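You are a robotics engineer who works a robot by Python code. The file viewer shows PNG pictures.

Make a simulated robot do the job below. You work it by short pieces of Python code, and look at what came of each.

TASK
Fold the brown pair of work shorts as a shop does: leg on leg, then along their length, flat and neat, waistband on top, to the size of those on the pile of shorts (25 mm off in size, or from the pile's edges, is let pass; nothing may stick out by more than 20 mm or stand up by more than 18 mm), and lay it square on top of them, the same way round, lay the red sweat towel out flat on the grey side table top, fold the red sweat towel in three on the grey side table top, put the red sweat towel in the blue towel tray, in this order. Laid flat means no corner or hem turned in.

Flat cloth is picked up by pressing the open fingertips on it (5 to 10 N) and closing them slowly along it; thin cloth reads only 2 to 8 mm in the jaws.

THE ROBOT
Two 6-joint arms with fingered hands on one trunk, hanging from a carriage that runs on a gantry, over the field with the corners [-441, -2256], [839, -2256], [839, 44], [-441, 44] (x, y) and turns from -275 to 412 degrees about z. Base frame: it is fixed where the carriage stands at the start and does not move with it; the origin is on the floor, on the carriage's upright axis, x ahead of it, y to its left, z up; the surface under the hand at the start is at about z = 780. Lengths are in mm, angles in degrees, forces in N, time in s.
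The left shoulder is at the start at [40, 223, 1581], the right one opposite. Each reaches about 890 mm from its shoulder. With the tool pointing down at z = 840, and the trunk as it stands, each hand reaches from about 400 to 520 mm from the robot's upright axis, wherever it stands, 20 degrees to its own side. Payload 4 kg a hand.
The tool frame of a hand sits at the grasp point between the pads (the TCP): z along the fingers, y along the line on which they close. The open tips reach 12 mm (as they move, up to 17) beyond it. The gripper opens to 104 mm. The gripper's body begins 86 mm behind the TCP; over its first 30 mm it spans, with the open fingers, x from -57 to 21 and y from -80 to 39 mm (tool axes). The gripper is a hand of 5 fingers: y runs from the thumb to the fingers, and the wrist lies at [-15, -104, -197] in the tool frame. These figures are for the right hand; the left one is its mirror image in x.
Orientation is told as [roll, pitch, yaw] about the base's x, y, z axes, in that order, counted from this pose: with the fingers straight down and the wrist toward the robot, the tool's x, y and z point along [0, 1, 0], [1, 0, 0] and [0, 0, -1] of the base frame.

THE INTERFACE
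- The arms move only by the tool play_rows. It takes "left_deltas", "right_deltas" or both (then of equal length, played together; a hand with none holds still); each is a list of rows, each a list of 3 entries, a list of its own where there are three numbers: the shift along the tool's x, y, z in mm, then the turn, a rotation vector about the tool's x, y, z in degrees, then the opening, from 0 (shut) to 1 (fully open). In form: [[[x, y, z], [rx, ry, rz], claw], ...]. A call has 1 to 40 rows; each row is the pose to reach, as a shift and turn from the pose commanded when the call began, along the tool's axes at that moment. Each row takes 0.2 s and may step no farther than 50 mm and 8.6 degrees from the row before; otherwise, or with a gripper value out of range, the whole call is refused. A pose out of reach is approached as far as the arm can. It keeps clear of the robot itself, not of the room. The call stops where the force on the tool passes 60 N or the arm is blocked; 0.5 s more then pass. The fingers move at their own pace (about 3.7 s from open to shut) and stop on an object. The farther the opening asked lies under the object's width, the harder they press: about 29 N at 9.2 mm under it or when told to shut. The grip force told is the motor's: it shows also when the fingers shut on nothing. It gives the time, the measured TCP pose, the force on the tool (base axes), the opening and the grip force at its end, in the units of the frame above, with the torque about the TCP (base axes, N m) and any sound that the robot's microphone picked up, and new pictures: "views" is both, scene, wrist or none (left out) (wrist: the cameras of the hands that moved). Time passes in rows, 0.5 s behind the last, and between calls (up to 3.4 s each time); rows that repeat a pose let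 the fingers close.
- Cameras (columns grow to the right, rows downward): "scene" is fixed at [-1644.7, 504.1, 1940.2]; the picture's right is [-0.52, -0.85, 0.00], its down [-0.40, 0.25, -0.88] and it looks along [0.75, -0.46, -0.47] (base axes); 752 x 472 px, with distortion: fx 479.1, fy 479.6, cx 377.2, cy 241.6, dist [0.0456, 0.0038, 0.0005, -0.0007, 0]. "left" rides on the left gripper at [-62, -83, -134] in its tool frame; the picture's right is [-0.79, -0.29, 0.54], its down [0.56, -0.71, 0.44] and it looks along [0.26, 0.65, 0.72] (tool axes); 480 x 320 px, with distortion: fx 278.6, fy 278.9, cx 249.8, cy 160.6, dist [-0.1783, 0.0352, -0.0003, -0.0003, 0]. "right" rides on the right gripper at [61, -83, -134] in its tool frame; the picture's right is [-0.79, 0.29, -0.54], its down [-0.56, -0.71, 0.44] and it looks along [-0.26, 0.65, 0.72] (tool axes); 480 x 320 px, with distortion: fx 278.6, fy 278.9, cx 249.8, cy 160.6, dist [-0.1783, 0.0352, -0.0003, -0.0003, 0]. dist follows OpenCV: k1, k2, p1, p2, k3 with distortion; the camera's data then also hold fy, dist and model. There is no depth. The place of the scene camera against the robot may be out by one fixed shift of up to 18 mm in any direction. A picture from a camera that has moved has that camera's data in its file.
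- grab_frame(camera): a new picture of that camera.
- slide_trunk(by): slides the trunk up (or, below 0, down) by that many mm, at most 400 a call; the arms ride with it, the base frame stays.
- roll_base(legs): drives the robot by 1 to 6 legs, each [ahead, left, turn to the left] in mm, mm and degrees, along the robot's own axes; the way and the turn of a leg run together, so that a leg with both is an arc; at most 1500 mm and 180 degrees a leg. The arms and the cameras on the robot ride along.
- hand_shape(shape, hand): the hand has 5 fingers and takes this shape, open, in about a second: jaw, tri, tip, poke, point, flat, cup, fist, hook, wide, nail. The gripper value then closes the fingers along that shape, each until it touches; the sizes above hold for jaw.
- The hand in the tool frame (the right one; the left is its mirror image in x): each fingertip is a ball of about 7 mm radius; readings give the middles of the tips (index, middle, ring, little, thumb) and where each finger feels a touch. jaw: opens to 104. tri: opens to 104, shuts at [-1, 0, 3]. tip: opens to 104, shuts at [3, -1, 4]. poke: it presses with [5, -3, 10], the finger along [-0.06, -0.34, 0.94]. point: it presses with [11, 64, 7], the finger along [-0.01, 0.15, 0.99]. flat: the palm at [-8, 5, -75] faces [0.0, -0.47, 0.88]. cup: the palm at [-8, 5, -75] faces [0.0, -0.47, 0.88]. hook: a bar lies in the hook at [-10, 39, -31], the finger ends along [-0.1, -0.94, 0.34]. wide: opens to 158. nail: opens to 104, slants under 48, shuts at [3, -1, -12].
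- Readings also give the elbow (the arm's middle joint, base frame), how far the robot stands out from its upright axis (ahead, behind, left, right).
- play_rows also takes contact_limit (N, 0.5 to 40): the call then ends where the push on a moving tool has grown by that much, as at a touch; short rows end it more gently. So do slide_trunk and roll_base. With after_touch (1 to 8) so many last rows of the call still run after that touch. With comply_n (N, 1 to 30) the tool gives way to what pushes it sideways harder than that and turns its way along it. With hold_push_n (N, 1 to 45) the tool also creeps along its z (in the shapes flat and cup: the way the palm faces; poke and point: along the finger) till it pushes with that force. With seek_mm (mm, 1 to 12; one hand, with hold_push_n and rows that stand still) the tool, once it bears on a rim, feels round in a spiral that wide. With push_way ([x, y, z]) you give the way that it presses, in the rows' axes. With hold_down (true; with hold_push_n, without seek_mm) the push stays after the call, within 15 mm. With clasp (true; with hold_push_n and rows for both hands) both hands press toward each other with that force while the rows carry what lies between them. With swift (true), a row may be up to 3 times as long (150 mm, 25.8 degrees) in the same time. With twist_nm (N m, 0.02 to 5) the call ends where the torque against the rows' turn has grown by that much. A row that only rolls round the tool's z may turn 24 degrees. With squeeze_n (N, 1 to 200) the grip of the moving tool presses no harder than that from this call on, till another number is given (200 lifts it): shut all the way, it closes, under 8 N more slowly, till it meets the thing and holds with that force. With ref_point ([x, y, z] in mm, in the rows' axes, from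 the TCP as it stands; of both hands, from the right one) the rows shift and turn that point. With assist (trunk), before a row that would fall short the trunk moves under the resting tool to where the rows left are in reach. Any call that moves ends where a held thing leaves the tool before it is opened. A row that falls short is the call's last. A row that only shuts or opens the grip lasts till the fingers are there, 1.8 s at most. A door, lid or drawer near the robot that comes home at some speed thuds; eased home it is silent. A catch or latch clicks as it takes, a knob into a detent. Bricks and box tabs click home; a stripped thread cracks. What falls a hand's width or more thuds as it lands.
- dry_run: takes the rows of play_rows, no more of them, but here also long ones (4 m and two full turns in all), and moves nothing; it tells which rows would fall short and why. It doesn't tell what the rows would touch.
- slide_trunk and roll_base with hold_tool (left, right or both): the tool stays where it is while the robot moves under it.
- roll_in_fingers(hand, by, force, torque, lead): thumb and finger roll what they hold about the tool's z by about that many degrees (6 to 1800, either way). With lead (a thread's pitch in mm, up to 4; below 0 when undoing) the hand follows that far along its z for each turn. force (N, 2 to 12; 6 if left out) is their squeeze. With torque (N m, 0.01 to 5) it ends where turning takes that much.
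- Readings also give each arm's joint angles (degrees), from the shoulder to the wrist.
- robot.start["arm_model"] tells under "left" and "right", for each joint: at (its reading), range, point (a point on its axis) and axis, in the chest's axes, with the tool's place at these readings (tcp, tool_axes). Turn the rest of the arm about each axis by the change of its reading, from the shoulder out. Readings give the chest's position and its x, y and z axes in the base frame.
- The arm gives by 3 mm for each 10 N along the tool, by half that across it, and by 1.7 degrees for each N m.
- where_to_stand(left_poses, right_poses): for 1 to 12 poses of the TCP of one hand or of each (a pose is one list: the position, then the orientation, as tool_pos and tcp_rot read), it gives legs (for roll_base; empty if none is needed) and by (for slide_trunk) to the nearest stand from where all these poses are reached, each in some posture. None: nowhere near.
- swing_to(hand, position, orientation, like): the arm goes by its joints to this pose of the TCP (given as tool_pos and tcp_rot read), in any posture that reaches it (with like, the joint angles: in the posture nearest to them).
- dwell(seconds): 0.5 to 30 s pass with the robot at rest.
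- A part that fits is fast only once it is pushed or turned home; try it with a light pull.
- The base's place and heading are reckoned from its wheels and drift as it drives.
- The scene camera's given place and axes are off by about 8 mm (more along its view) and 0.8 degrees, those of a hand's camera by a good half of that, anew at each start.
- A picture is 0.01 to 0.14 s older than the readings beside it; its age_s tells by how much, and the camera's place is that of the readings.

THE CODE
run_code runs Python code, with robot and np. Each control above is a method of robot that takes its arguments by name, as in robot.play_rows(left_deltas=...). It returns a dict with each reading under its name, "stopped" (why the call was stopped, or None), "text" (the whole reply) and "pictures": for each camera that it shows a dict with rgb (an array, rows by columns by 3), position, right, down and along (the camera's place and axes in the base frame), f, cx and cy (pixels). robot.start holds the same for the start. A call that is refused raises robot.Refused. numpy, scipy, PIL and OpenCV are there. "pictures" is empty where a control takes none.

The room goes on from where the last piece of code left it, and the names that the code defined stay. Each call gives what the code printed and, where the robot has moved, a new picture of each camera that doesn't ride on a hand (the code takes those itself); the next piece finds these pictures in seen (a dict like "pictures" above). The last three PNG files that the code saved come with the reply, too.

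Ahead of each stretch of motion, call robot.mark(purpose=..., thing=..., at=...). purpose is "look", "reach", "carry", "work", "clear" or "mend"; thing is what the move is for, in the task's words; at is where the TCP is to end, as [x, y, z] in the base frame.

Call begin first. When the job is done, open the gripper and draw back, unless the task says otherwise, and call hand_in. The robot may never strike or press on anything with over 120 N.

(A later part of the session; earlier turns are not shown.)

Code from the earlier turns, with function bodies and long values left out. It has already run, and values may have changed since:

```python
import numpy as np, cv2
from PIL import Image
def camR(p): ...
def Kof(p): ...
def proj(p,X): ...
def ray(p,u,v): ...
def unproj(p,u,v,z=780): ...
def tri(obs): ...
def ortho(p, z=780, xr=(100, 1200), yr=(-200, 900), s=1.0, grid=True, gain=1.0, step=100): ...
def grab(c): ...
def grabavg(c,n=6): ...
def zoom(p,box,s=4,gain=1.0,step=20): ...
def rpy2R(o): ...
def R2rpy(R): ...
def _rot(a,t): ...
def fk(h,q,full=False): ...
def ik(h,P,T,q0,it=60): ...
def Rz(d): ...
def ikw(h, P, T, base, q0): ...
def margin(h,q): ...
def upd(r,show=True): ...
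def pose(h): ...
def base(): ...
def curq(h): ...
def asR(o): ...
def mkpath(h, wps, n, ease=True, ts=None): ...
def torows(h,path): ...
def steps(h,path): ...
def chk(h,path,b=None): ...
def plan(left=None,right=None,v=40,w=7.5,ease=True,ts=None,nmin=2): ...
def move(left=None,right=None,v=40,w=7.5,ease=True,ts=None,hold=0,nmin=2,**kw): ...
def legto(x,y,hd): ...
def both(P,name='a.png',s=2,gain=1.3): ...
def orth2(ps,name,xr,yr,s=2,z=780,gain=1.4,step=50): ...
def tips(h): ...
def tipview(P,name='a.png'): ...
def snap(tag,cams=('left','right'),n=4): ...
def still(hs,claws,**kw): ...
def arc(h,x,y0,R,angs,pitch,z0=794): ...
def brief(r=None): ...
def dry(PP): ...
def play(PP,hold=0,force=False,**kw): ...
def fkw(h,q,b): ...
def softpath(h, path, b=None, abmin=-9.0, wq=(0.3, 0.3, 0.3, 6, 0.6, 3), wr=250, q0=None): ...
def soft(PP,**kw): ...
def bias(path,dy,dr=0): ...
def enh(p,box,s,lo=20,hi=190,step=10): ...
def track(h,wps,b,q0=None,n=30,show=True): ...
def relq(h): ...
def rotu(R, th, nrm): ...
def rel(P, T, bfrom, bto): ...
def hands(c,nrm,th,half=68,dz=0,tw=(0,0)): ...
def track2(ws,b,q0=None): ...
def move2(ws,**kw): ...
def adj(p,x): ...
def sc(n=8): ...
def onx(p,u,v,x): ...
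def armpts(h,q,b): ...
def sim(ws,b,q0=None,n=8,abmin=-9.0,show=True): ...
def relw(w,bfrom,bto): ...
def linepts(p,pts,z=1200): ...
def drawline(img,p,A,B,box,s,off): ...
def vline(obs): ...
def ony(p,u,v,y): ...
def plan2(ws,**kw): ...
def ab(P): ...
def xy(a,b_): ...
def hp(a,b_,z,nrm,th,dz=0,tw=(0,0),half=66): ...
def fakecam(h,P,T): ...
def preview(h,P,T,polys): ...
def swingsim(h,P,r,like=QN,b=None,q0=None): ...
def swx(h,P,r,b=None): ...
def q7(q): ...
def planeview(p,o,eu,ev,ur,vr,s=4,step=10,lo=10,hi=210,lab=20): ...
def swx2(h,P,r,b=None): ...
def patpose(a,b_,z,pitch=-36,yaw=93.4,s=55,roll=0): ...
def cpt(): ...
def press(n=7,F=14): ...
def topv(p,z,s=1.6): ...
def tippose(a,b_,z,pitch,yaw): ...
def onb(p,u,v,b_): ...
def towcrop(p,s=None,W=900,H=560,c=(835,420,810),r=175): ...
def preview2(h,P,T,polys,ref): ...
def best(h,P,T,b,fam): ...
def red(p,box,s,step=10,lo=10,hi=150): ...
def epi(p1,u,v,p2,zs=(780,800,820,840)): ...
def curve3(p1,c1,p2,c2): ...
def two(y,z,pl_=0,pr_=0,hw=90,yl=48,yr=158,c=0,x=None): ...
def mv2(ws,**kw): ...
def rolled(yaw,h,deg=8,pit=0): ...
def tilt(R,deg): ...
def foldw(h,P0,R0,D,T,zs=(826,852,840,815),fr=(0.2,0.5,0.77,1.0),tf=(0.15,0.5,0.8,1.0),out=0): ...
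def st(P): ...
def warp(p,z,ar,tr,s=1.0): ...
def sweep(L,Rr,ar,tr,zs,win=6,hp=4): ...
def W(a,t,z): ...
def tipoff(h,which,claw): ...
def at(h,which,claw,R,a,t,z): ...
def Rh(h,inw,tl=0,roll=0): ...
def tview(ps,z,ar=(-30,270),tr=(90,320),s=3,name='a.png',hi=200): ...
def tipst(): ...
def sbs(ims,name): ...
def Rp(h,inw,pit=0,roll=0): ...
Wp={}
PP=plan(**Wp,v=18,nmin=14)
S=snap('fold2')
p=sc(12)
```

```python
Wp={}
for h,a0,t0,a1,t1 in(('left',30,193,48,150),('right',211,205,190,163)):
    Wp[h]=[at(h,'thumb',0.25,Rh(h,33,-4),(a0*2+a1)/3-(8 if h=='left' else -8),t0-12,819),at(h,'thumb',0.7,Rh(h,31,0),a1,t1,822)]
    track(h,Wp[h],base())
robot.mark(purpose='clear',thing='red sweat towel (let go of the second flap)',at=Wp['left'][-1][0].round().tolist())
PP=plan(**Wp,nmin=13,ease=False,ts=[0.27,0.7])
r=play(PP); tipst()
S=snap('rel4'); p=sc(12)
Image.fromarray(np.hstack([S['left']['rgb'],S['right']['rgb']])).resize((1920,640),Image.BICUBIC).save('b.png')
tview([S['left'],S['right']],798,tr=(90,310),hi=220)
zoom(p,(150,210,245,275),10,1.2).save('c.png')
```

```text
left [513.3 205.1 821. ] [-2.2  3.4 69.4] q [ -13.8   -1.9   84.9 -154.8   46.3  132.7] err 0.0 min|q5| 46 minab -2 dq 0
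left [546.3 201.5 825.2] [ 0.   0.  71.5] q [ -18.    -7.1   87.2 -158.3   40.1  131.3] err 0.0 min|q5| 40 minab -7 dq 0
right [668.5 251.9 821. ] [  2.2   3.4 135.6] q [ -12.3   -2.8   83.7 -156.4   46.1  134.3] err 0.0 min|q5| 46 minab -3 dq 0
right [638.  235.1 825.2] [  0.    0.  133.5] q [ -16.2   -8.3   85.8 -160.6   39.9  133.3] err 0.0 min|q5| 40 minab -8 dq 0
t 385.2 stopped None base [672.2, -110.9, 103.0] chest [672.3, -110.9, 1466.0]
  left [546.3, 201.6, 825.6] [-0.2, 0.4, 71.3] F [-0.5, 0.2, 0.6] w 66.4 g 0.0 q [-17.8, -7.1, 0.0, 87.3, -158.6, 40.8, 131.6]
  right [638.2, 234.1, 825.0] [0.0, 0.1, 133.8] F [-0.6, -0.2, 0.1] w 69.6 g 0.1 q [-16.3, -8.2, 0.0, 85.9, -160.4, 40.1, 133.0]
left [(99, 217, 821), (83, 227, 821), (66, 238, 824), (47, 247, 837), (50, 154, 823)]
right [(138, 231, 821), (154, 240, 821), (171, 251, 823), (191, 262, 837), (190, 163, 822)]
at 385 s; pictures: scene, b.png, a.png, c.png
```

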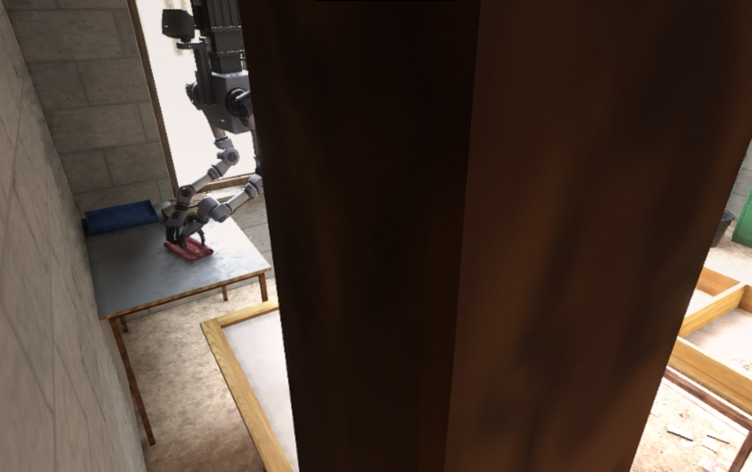

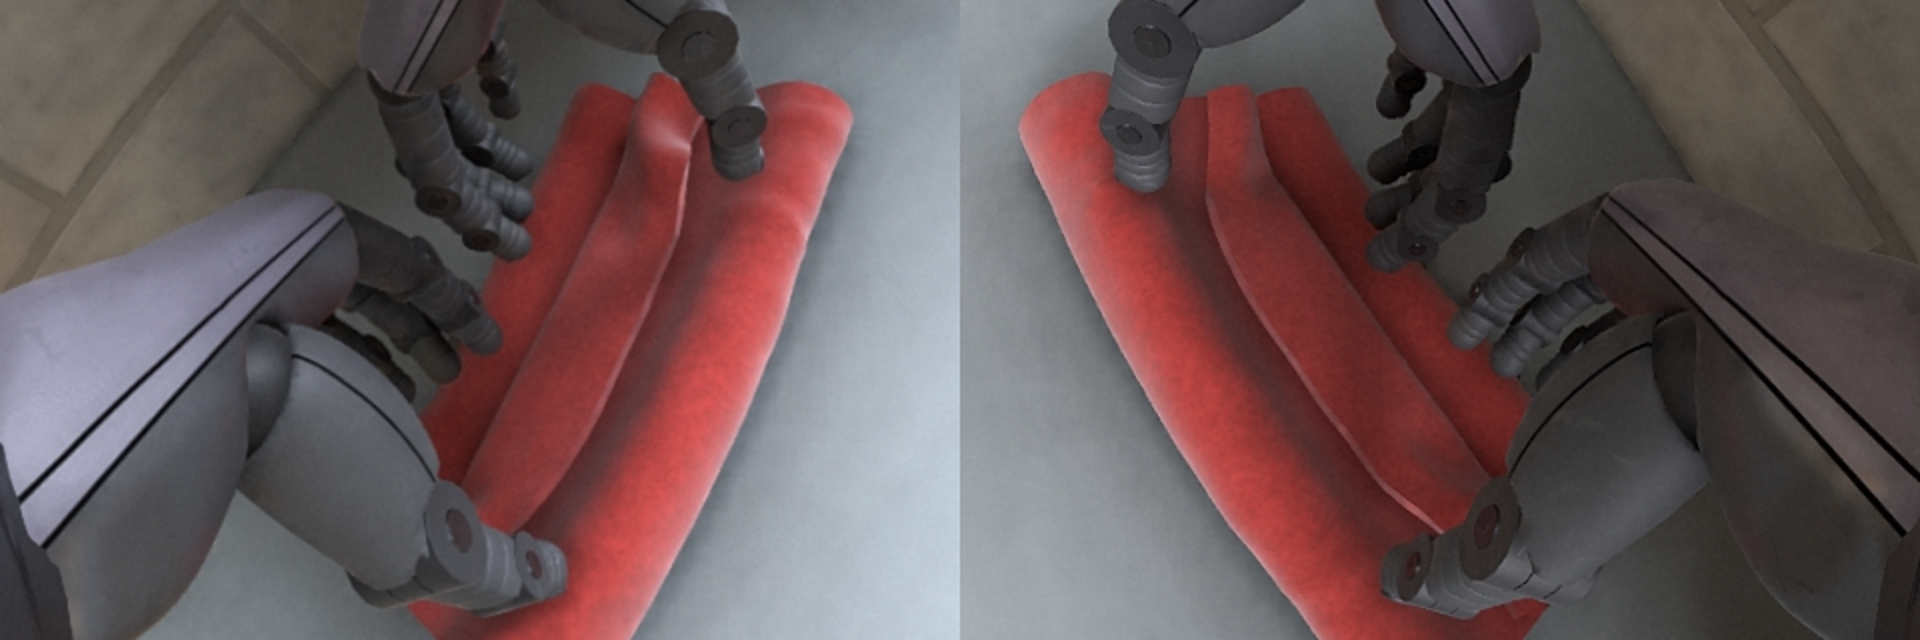

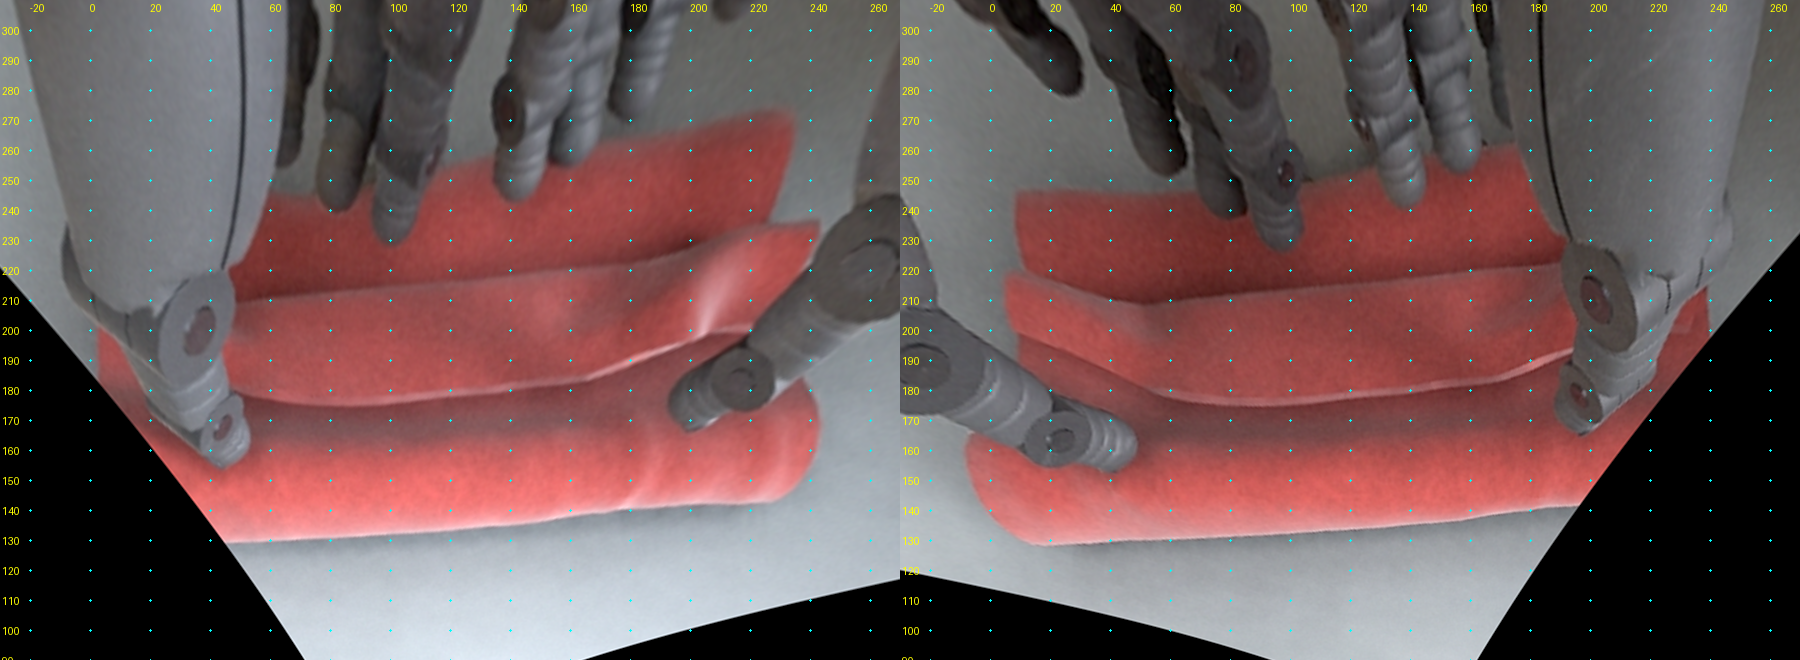

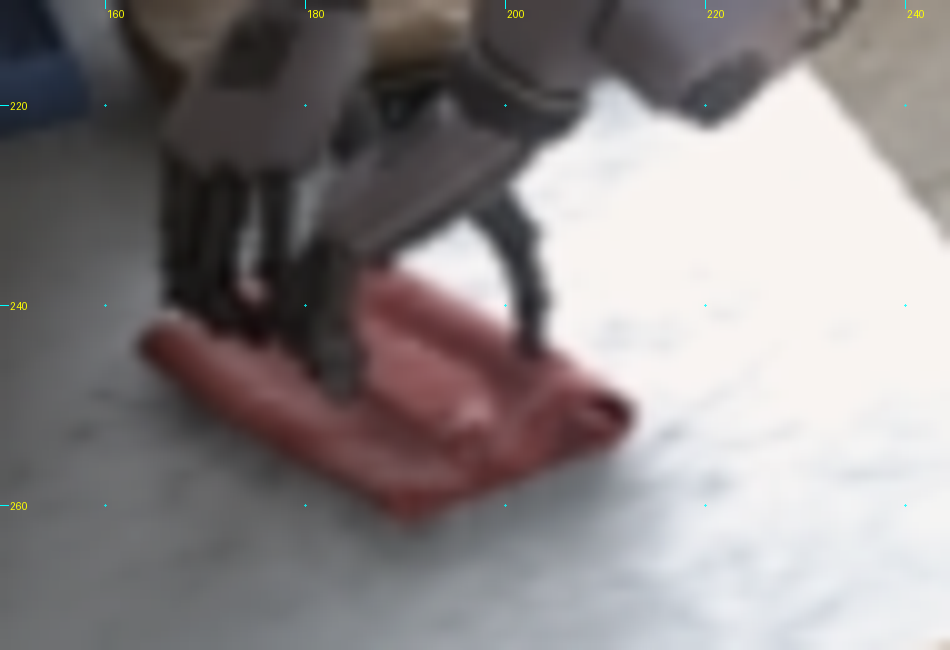

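```python
Wp={}
for h,a1,th in(('left',46,183),('right',197,196)):
    R=Rh(h,34,8); c=0.62
    Wp[h]=[at(h,'thumb',c,R,a1,th-16,809),at(h,'thumb',c,R,a1,th-9,800.5),at(h,'thumb',c,R,a1,th+8,801.5),at(h,'thumb',c,R,a1,th+26,810),at(h,'thumb',c,R,a1,th+44,818)]
    track(h,Wp[h],base())
    P,R,c=Wp[h][1]; print([ (st(P+R@tipoff(h,k,c)),(P+R@tipoff(h,k,c))[2].round()) for k in('thumb','index','middle')])
PP=plan(**Wp,v=9,nmin=11); print(len(PP['left']),dry(PP))
L,Rr=S['left'],S['right']
Z,Q=sweep(L,Rr,(-20,260),(110,300),np.arange(776,822,1.),win=7,hp=6)
for t in range(260,120,-10):
    print(t,' '.join(('%4d'%Z[300-t,a+20] if Q[300-t,a+20]>0.45 else '   .') for a in range(45,200,15)))
```

```text
left [541.5 212.2 816.8] [ 4.5 -6.6 68.2] q [ -18.4   -6.8   81.  -144.9   29.3  113.8] err 0.0 min|q5| 29 minab -7 dq 1
left [540.  219.1 808.3] [ 4.5 -6.6 68.2] q [ -16.6   -6.6   77.7 -143.4   27.9  112.2] err 0.0 min|q5| 28 minab -7 dq 0
left [536.3 235.7 809.3] [ 4.5 -6.6 68.2] q [ -14.    -6.4   76.1 -144.5   28.6  113.8] err 0.0 min|q5| 28 minab -7 dq 0
left [532.4 253.2 817.8] [ 4.5 -6.6 68.2] q [ -11.8   -6.2   76.4 -147.    30.6  117.1] err 0.0 min|q5| 29 minab -6 dq 0
left [528.5 270.8 825.8] [ 4.5 -6.6 68.2] q [  -9.4   -6.    76.3 -149.    32.4  119.7] err 0.0 min|q5| 31 minab -6 dq 0
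[(array([ 46., 174.]), np.float64(800.0)), (array([ 97., 235.]), np.float64(808.0)), (array([ 82., 245.]), np.float64(810.0))]
right [642.7 248.  816.8] [ -4.5  -6.6 136.8] q [ -16.6   -7.1   79.9 -147.    29.   116.3] err 0.0 min|q5| 29 minab -8 dq 1
right [641.2 254.8 808.3] [ -4.5  -6.6 136.8] q [ -14.8   -7.    76.5 -145.4   27.6  114.8] err 0.0 min|q5| 28 minab -7 dq 0
right [637.5 271.4 809.3] [ -4.5  -6.6 136.8] q [ -12.2   -6.7   74.8 -146.4   28.2  116.3] err 0.0 min|q5| 28 minab -7 dq 0
right [633.6 289.  817.8] [ -4.5  -6.6 136.8] q [  -9.9   -6.5   75.  -148.8   30.2  119.3] err 0.0 min|q5| 28 minab -7 dq 0
right [629.7 306.6 825.8] [ -4.5  -6.6 136.8] q [  -7.5   -6.3   74.8 -150.6   32.   121.7] err 0.0 min|q5| 30 minab -6 dq 0
[(array([197., 187.]), np.float64(800.0)), (array([146., 248.]), np.float64(808.0)), (array([161., 258.]), np.float64(810.0))]
18 []
260    .    .    .    .    .    .    .    .  810    .    .
250    .    .    .    .    .    .  776  776  810    .    .
240    .    .  808    .    .  821  780  811  788  786    .
230    .  780  786  783  804  804  790  792  798  792    .
220    .  790  797  798  805  805  802  807  805  799    .
210    .  797  805  808  806  808  811  814  811  780  776
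200    .  814  814  813  811  813  820  821  787  781  780
190    .  793  794  821  797  799  798  797  787  783    .
180    .  794  797  800  806  806  804  804  787  785    .
170    .  797  797  800  806  810  806  810  793  790    .
160    .  807  800  802  806  812  812  795  795  776    .
150    .  807  802  800  798  797  795  795  795    .    .
140    .    .  788  790  790  792  795  792  795    .    .
130    .    .  791  790  790  789  795  792    .    .    .
at 385 s; pictures: scene
```

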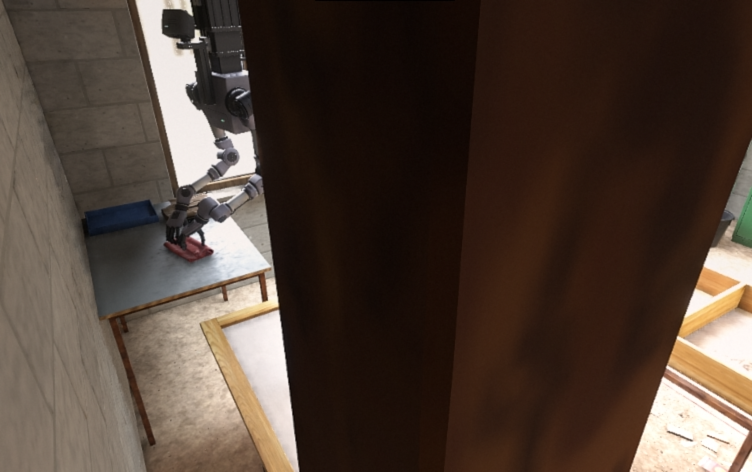

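```python
robot.mark(purpose='work',thing='red sweat towel (turn the hem of the second flap out)',at=Wp['left'][-1][0].round().tolist())
PP=plan(**{h:Wp[h][:4] for h in Wp},v=8,nmin=10); print(len(PP['left']))
r=play(PP); tipst()
def look(tag,z=798,tr=(90,310)):
    global S,p
    S=snap(tag); p=sc(12)
    Image.fromarray(np.hstack([S['left']['rgb'],S['right']['rgb']])).resize((1920,640),Image.BICUBIC).save('b.png')
    tview([S['left'],S['right']],z,tr=tr,hi=220)
    zoom(p,(150,210,245,275),10,1.2).save('c.png')
look('scoop1')
```

```text
17
t 389.2 stopped None base [672.2, -110.9, 103.0] chest [672.3, -111.0, 1465.9]
  left [532.1, 252.5, 818.1] [4.8, -6.9, 68.3] F [-0.7, 0.3, 0.7] w 66.0 g 0.0 q [-12.0, -6.3, 0.0, 76.6, -146.8, 30.2, 116.6]
  right [633.8, 289.0, 817.7] [-4.3, -6.6, 136.6] F [-0.6, -0.6, 0.0] w 65.2 g 0.0 q [-9.9, -6.4, 0.0, 75.1, -148.8, 30.3, 119.7]
left [(98, 269, 818), (82, 279, 820), (67, 289, 825), (48, 302, 839), (45, 208, 811)]
right [(146, 282, 817), (162, 292, 819), (177, 304, 823), (196, 315, 838), (197, 221, 810)]
at 389 s; pictures: scene, b.png, a.png, c.png
```

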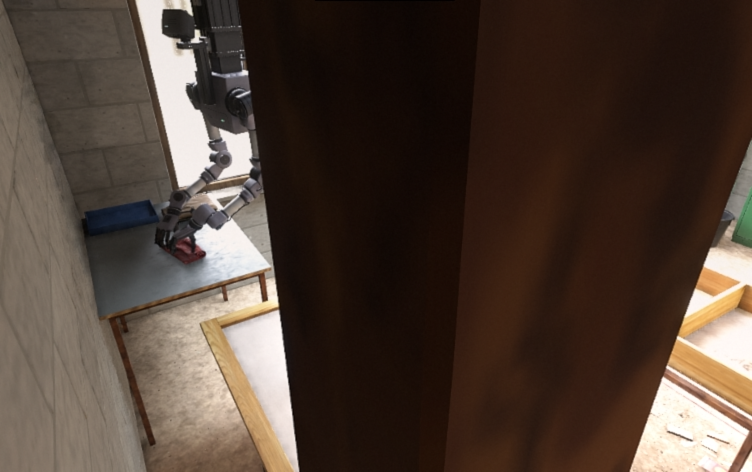

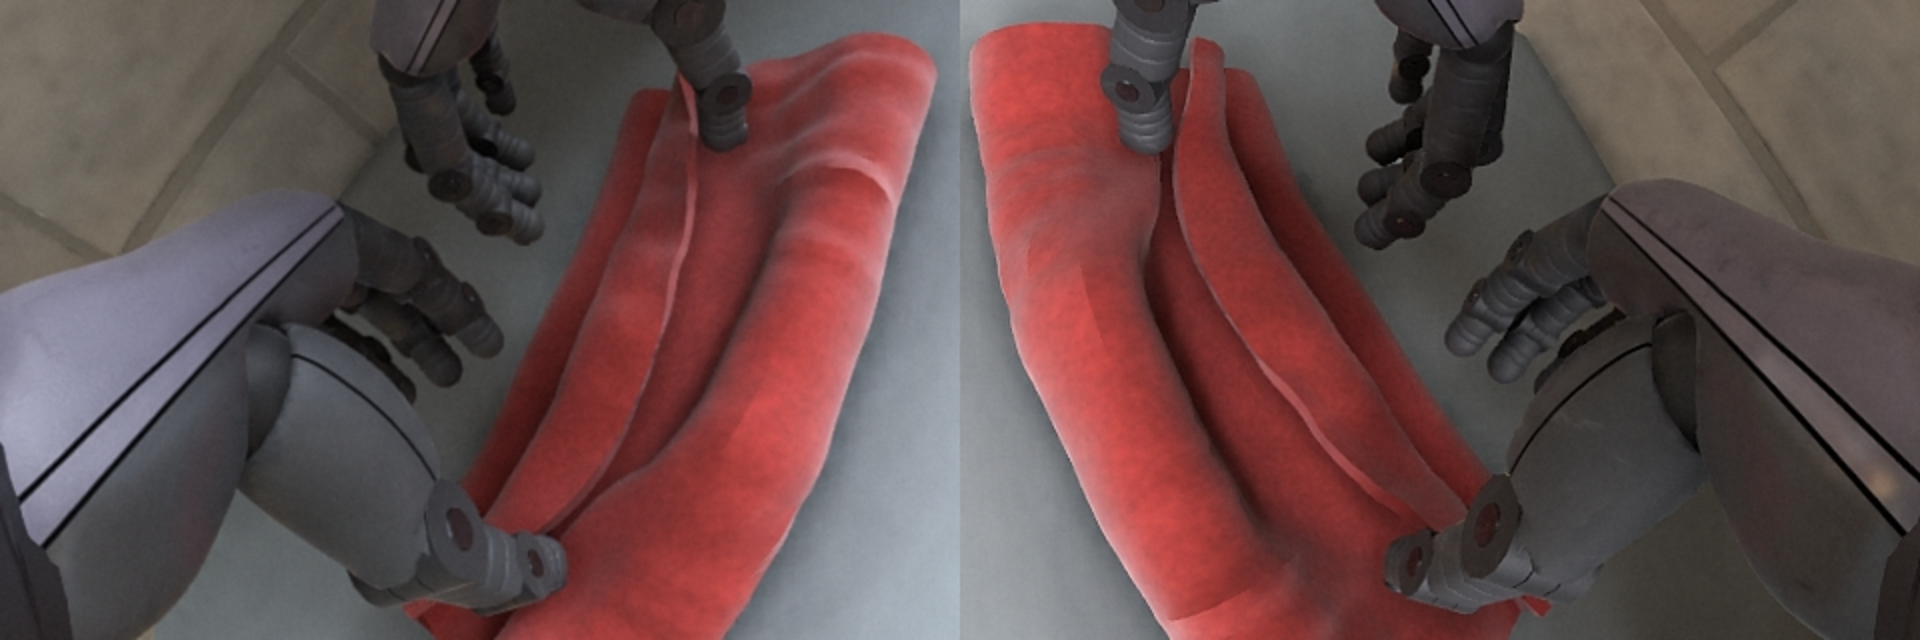

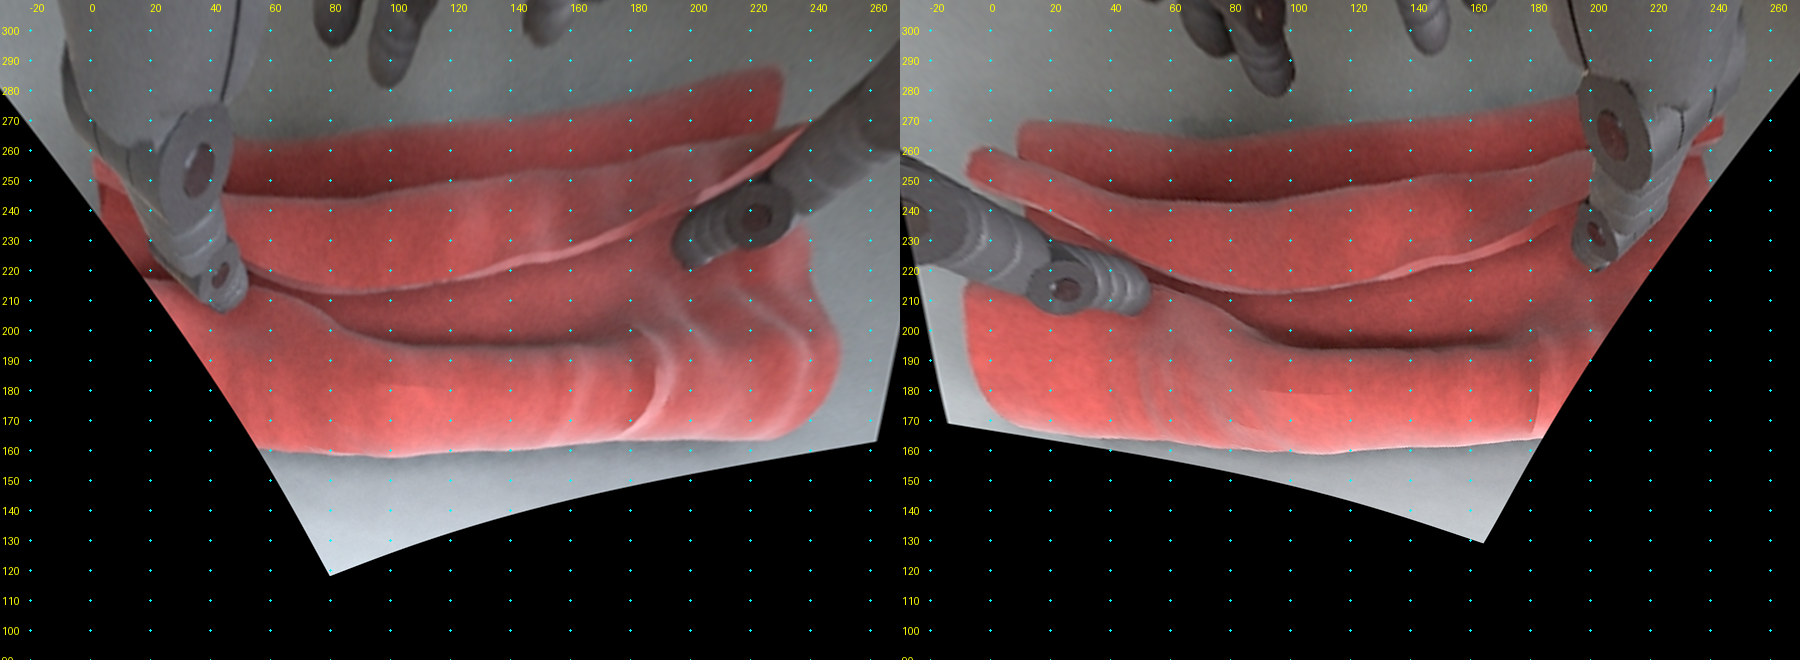

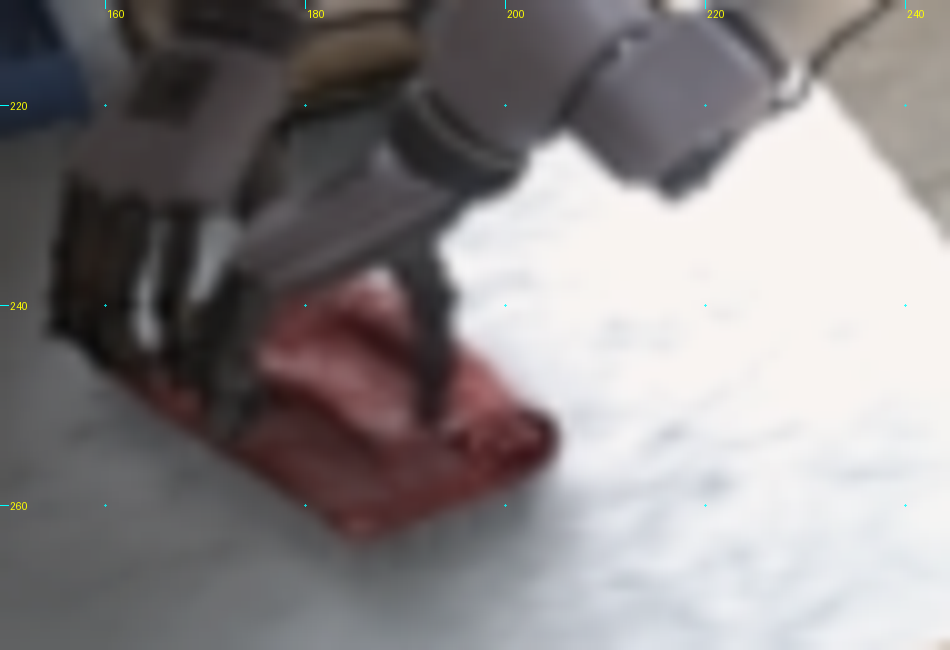

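```python
R=Rp('right',33,-5,0)
Wp={'right':[at('right','thumb',0.6,Rp('right',34,-6,-2),190,218,817),at('right','thumb',0.55,R,181,216,810),at('right','thumb',0.55,R,180,216,799.5)],
    'left':[at('left','thumb',0.6,Rh('left',34,7),44,207,819),at('left','thumb',0.56,Rh('left',33,6),40,202,826),at('left','thumb',0.55,Rh('left',33,5),38,198,828)]}
for h in Wp: track(h,Wp[h],base())
CLS=[at('right','thumb',0.3,Rp('right',33,-7,0),180,217,799.5),at('right','thumb',0.0,Rp('right',33,-9,0),180,218,800)]
track('right',Wp['right']+CLS,base())
robot.mark(purpose='mend',thing='red sweat towel (take the turned-back hem of the second flap)',at=Wp['right'][-1][0].round().tolist())
PP=plan(**Wp,v=7,nmin=6,ts=[1,2,3]); print(len(PP['left']),dry(PP))
r=play(PP); tipst(); look('hem1',800)
```

```text
right [628.7 283.3 824.2] [  2.   -6.  136.5] q [  -9.    -5.4   75.2 -144.8   36.   121.2] err 0.0 min|q5| 30 minab -6 dq 0
right [622.5 278.1 816.3] [  0.   -5.  135.5] q [  -9.5   -7.1   74.9 -149.9   33.6  123.5] err 0.0 min|q5| 34 minab -7 dq 0
right [621.5 277.9 805.8] [  0.   -5.  135.5] q [  -8.6   -7.1   71.6 -148.1   31.5  121.4] err 0.0 min|q5| 31 minab -7 dq 0
left [530.5 250.  826.1] [ 3.9 -5.8 68.3] q [ -12.4   -5.8   79.6 -149.6   33.6  120.5] err 0.0 min|q5| 30 minab -6 dq 0
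left [526.3 242.7 832.4] [ 3.3 -5.  69.4] q [ -13.6   -5.2   82.7 -151.5   35.7  124.1] err 0.0 min|q5| 34 minab -6 dq 0
left [525.  238.  833.8] [ 2.7 -4.2 69.4] q [ -14.    -4.9   83.9 -152.4   37.3  125.5] err 0.0 min|q5| 36 minab -5 dq 0
right [628.7 283.3 824.2] [  2.   -6.  136.5] q [  -9.    -5.4   75.2 -144.8   36.   121.2] err 0.0 min|q5| 30 minab -6 dq 0
right [622.5 278.1 816.3] [  0.   -5.  135.5] q [  -9.5   -7.1   74.9 -149.9   33.6  123.5] err 0.0 min|q5| 34 minab -7 dq 0
right [621.5 277.9 805.8] [  0.   -5.  135.5] q [  -8.6   -7.1   71.6 -148.1   31.5  121.4] err 0.0 min|q5| 31 minab -7 dq 0
right [630.7 269.6 805.5] [  0.   -7.  135.5] q [ -10.9   -6.4   72.  -141.4   29.3  115.4] err 0.0 min|q5| 29 minab -7 dq 0
right [641.6 259.6 804.3] [  0.   -9.  135.5] q [ -13.4   -5.7   72.1 -133.3   27.1  107.8] err 0.0 min|q5| 27 minab -6 dq 0
8 []
t 391.2 stopped None base [672.2, -110.9, 103.0] chest [672.3, -110.9, 1466.0]
  left [525.1, 238.8, 834.4] [2.8, -4.4, 69.3] F [-0.5, 0.4, 0.5] w 58.0 g 0.1 q [-14.0, -5.0, 0.0, 83.8, -152.1, 37.0, 125.1]
  right [621.8, 278.8, 806.4] [-0.2, -4.9, 135.3] F [-0.6, -0.4, 1.1] w 57.6 g 0.1 q [-8.7, -7.1, 0.0, 71.9, -148.7, 31.5, 122.1]
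left [(85, 254, 833), (69, 264, 833), (54, 275, 839), (35, 285, 852), (38, 199, 828)]
right [(134, 272, 805), (150, 283, 806), (166, 292, 809), (186, 303, 821), (180, 218, 800)]
at 391 s; pictures: scene, b.png, a.png, c.png
```

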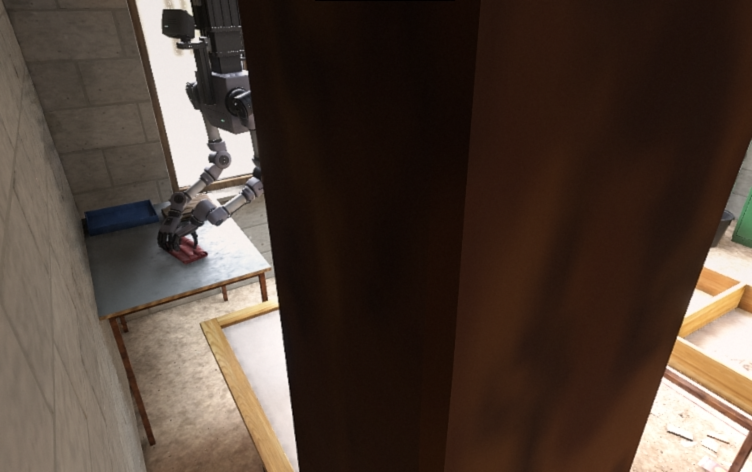

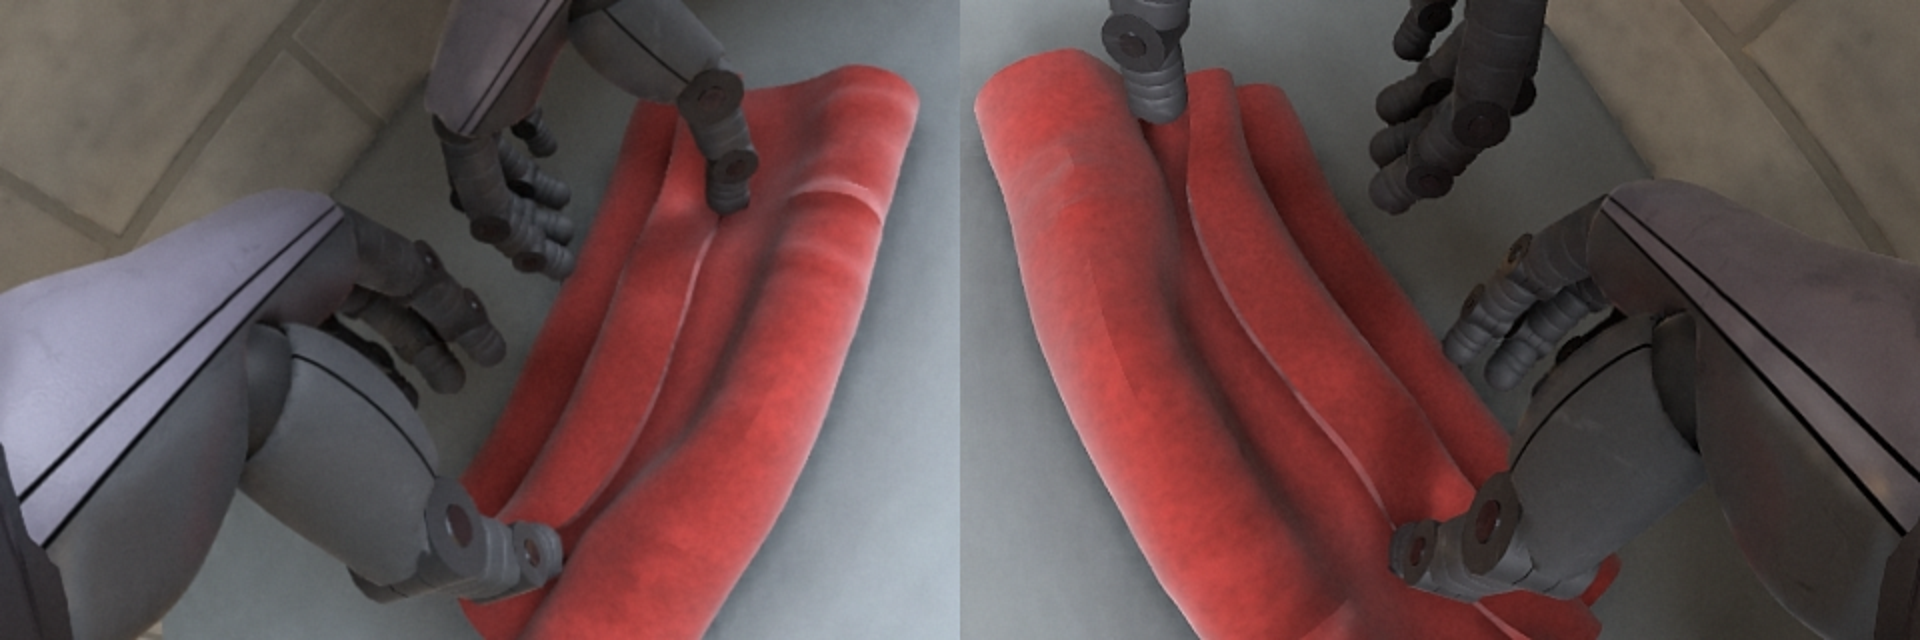

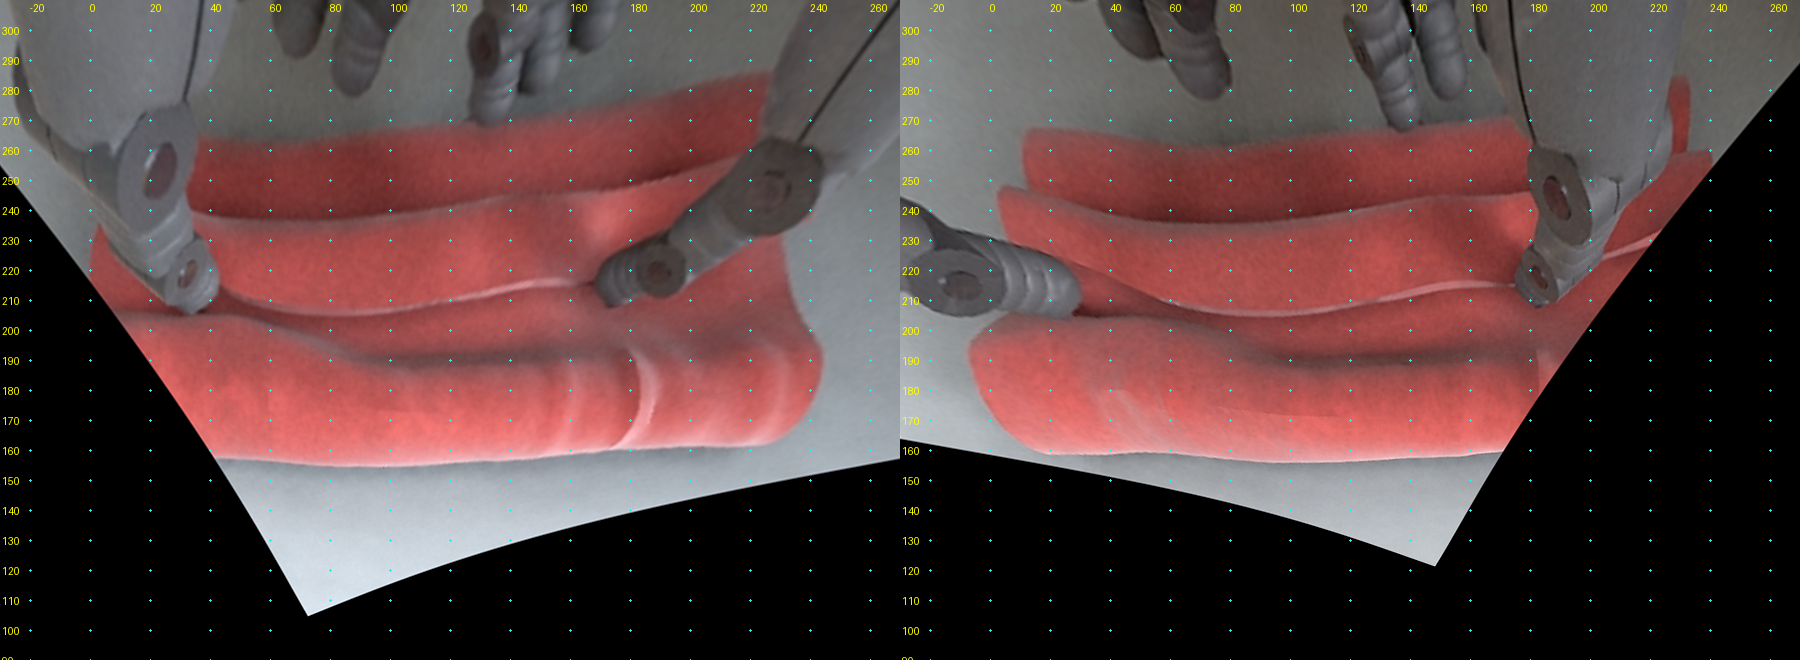

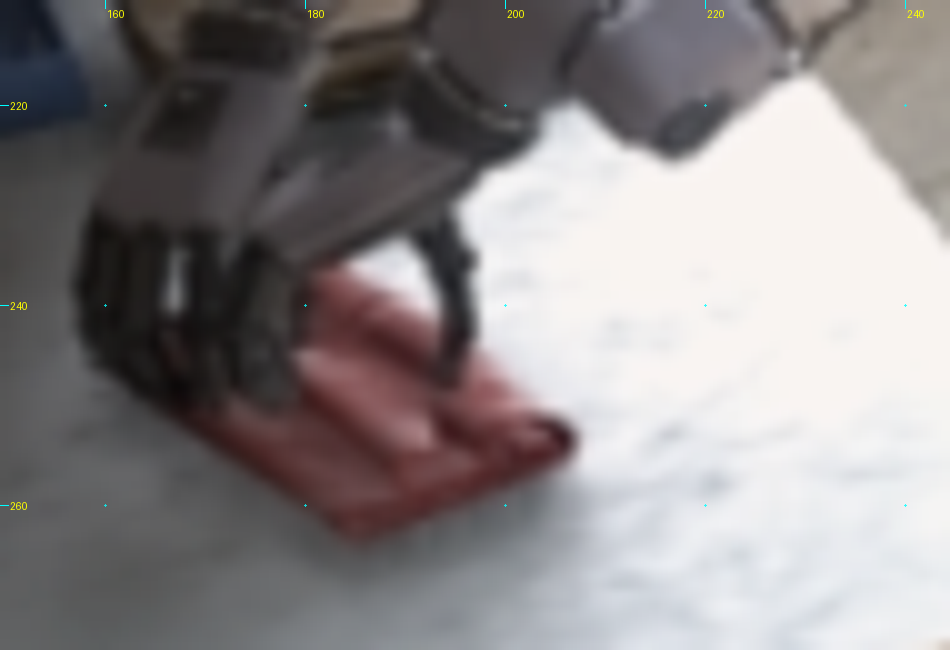

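```python
R=Rp('right',33,-5,0)
Wp={'right':[at('right','thumb',0.55,R,180,215,808),at('right','thumb',0.56,R,180,206,808),at('right','thumb',0.57,R,180,204,799.5)]}
PP=plan(**Wp,v=7,nmin=5,ease=False); print(len(PP['right']),dry(PP))
r=play(PP); tipst(); look('hem2',800)
```

```text
5 []
t 392.7 stopped None base [672.2, -110.9, 103.0] chest [672.3, -110.9, 1466.0]
  left [525.3, 238.7, 834.2] [2.3, -4.3, 69.4] F [-0.6, 0.6, 0.1] w 58.0 g 0.0 q [-13.8, -4.9, 0.0, 83.7, -151.7, 37.4, 125.3]
  right [623.5, 266.8, 805.4] [-0.2, -4.9, 135.7] F [-0.6, 0.2, 0.6] w 59.2 g 0.1 q [-10.5, -7.3, 0.0, 73.2, -148.1, 31.3, 120.7]
left [(85, 254, 833), (69, 264, 833), (54, 274, 838), (35, 285, 851), (38, 199, 828)]
right [(132, 261, 805), (148, 272, 805), (165, 281, 809), (183, 293, 821), (181, 205, 799)]
at 393 s; pictures: scene, b.png, a.png, c.png
```

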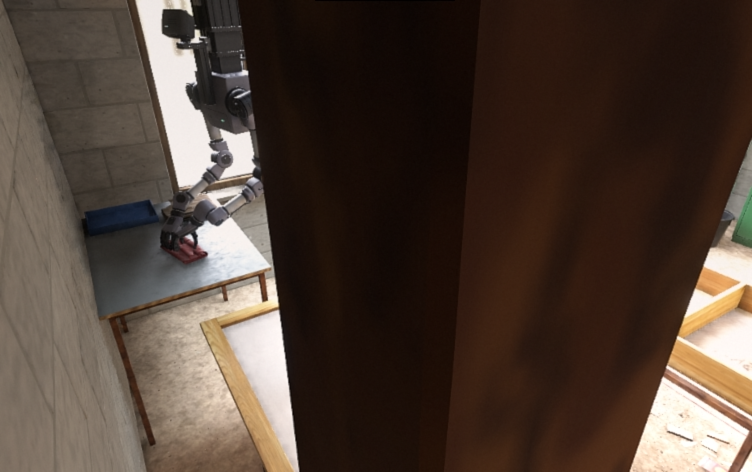

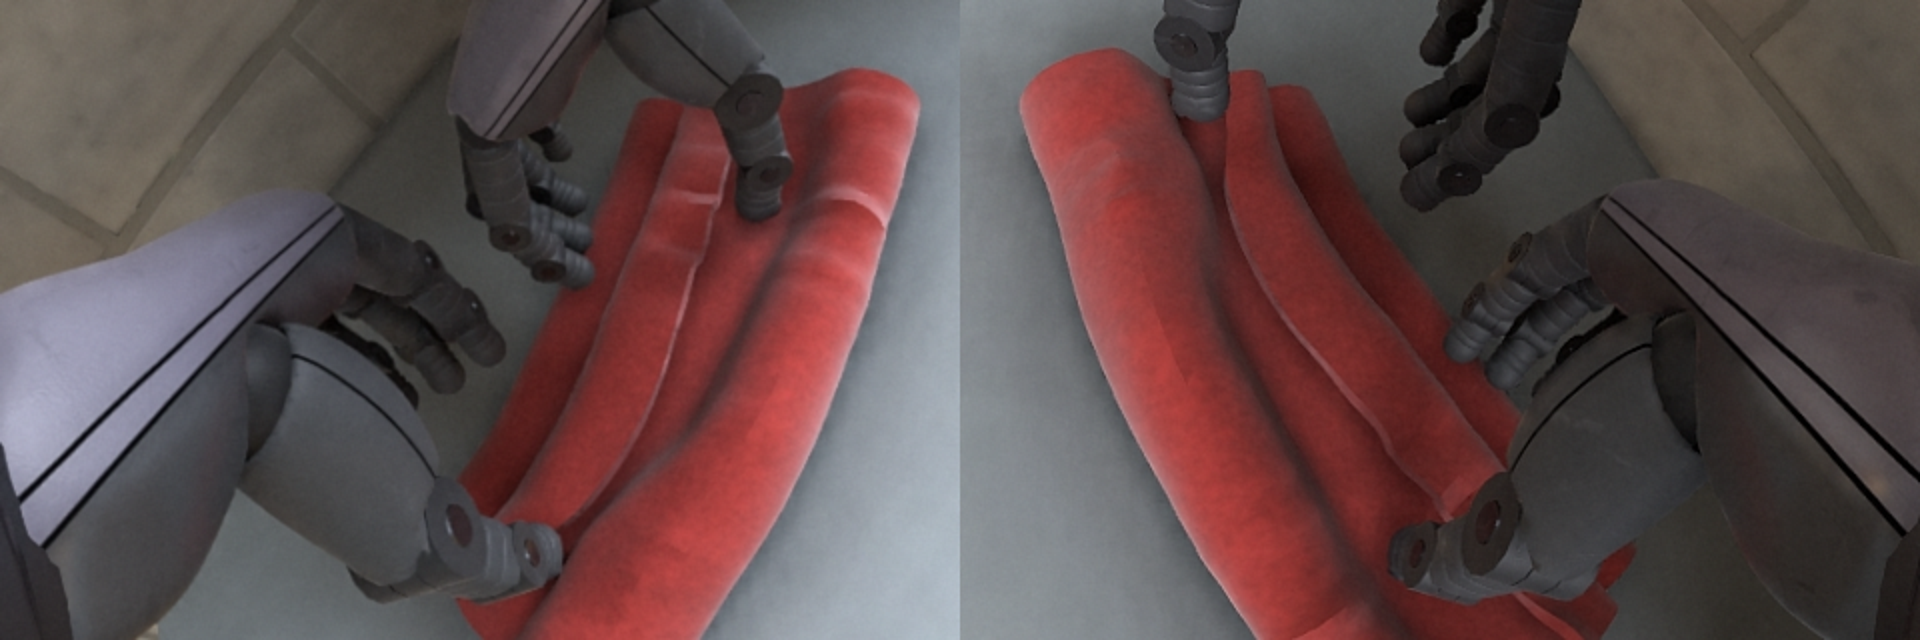

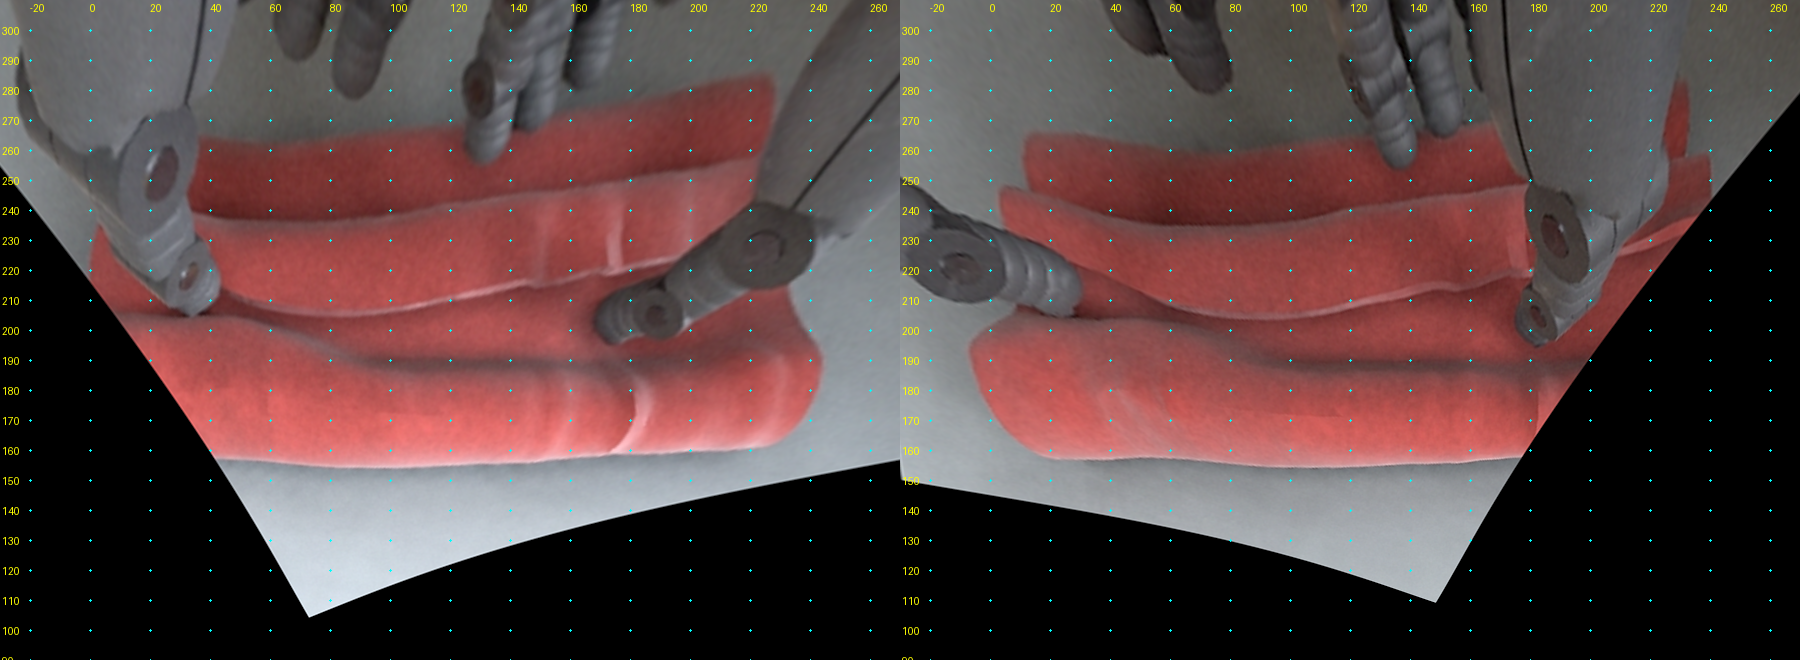

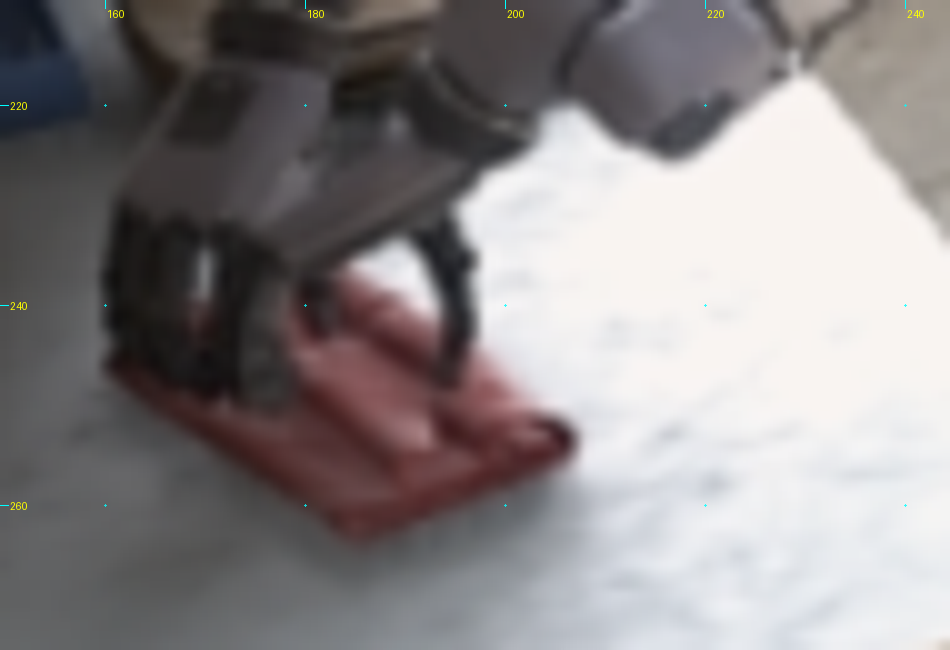

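```python
Wp={'right':[at('right','thumb',0.45,Rp('right',33,-6,0),180,206,797),at('right','thumb',0.25,Rp('right',33,-7,0),179,209,796.5),at('right','thumb',0.0,Rp('right',33,-8,0),178,211,797)]}
PP=plan(**Wp,nmin=12,ease=False,ts=[0.12,0.32,0.57]); print(len(PP['right']),dry(PP))
r=play(PP,hold=2); tipst(); look('hem3',800)
```

```text
12 []
t 396.0 stopped None base [672.3, -110.9, 103.0] chest [672.4, -110.9, 1466.0]
  left [525.3, 238.7, 834.1] [2.3, -4.3, 69.4] F [-0.7, 0.3, 0.3] w 58.0 g 0.1 q [-13.8, -4.8, 0.0, 83.7, -151.8, 37.4, 125.3]
  right [640.9, 252.3, 802.3] [0.3, -8.2, 135.7] F [-0.2, -0.6, 3.6] w 0.0 g 28.7 q [-14.0, -5.9, 0.0, 72.6, -134.8, 27.6, 109.2]
left [(85, 254, 833), (69, 264, 833), (54, 274, 838), (35, 285, 851), (38, 199, 828)]
right [(165, 219, 799), (179, 229, 797), (195, 232, 803), (210, 240, 815), (180, 209, 797)]
at 396 s; pictures: scene, b.png, a.png, c.png
```

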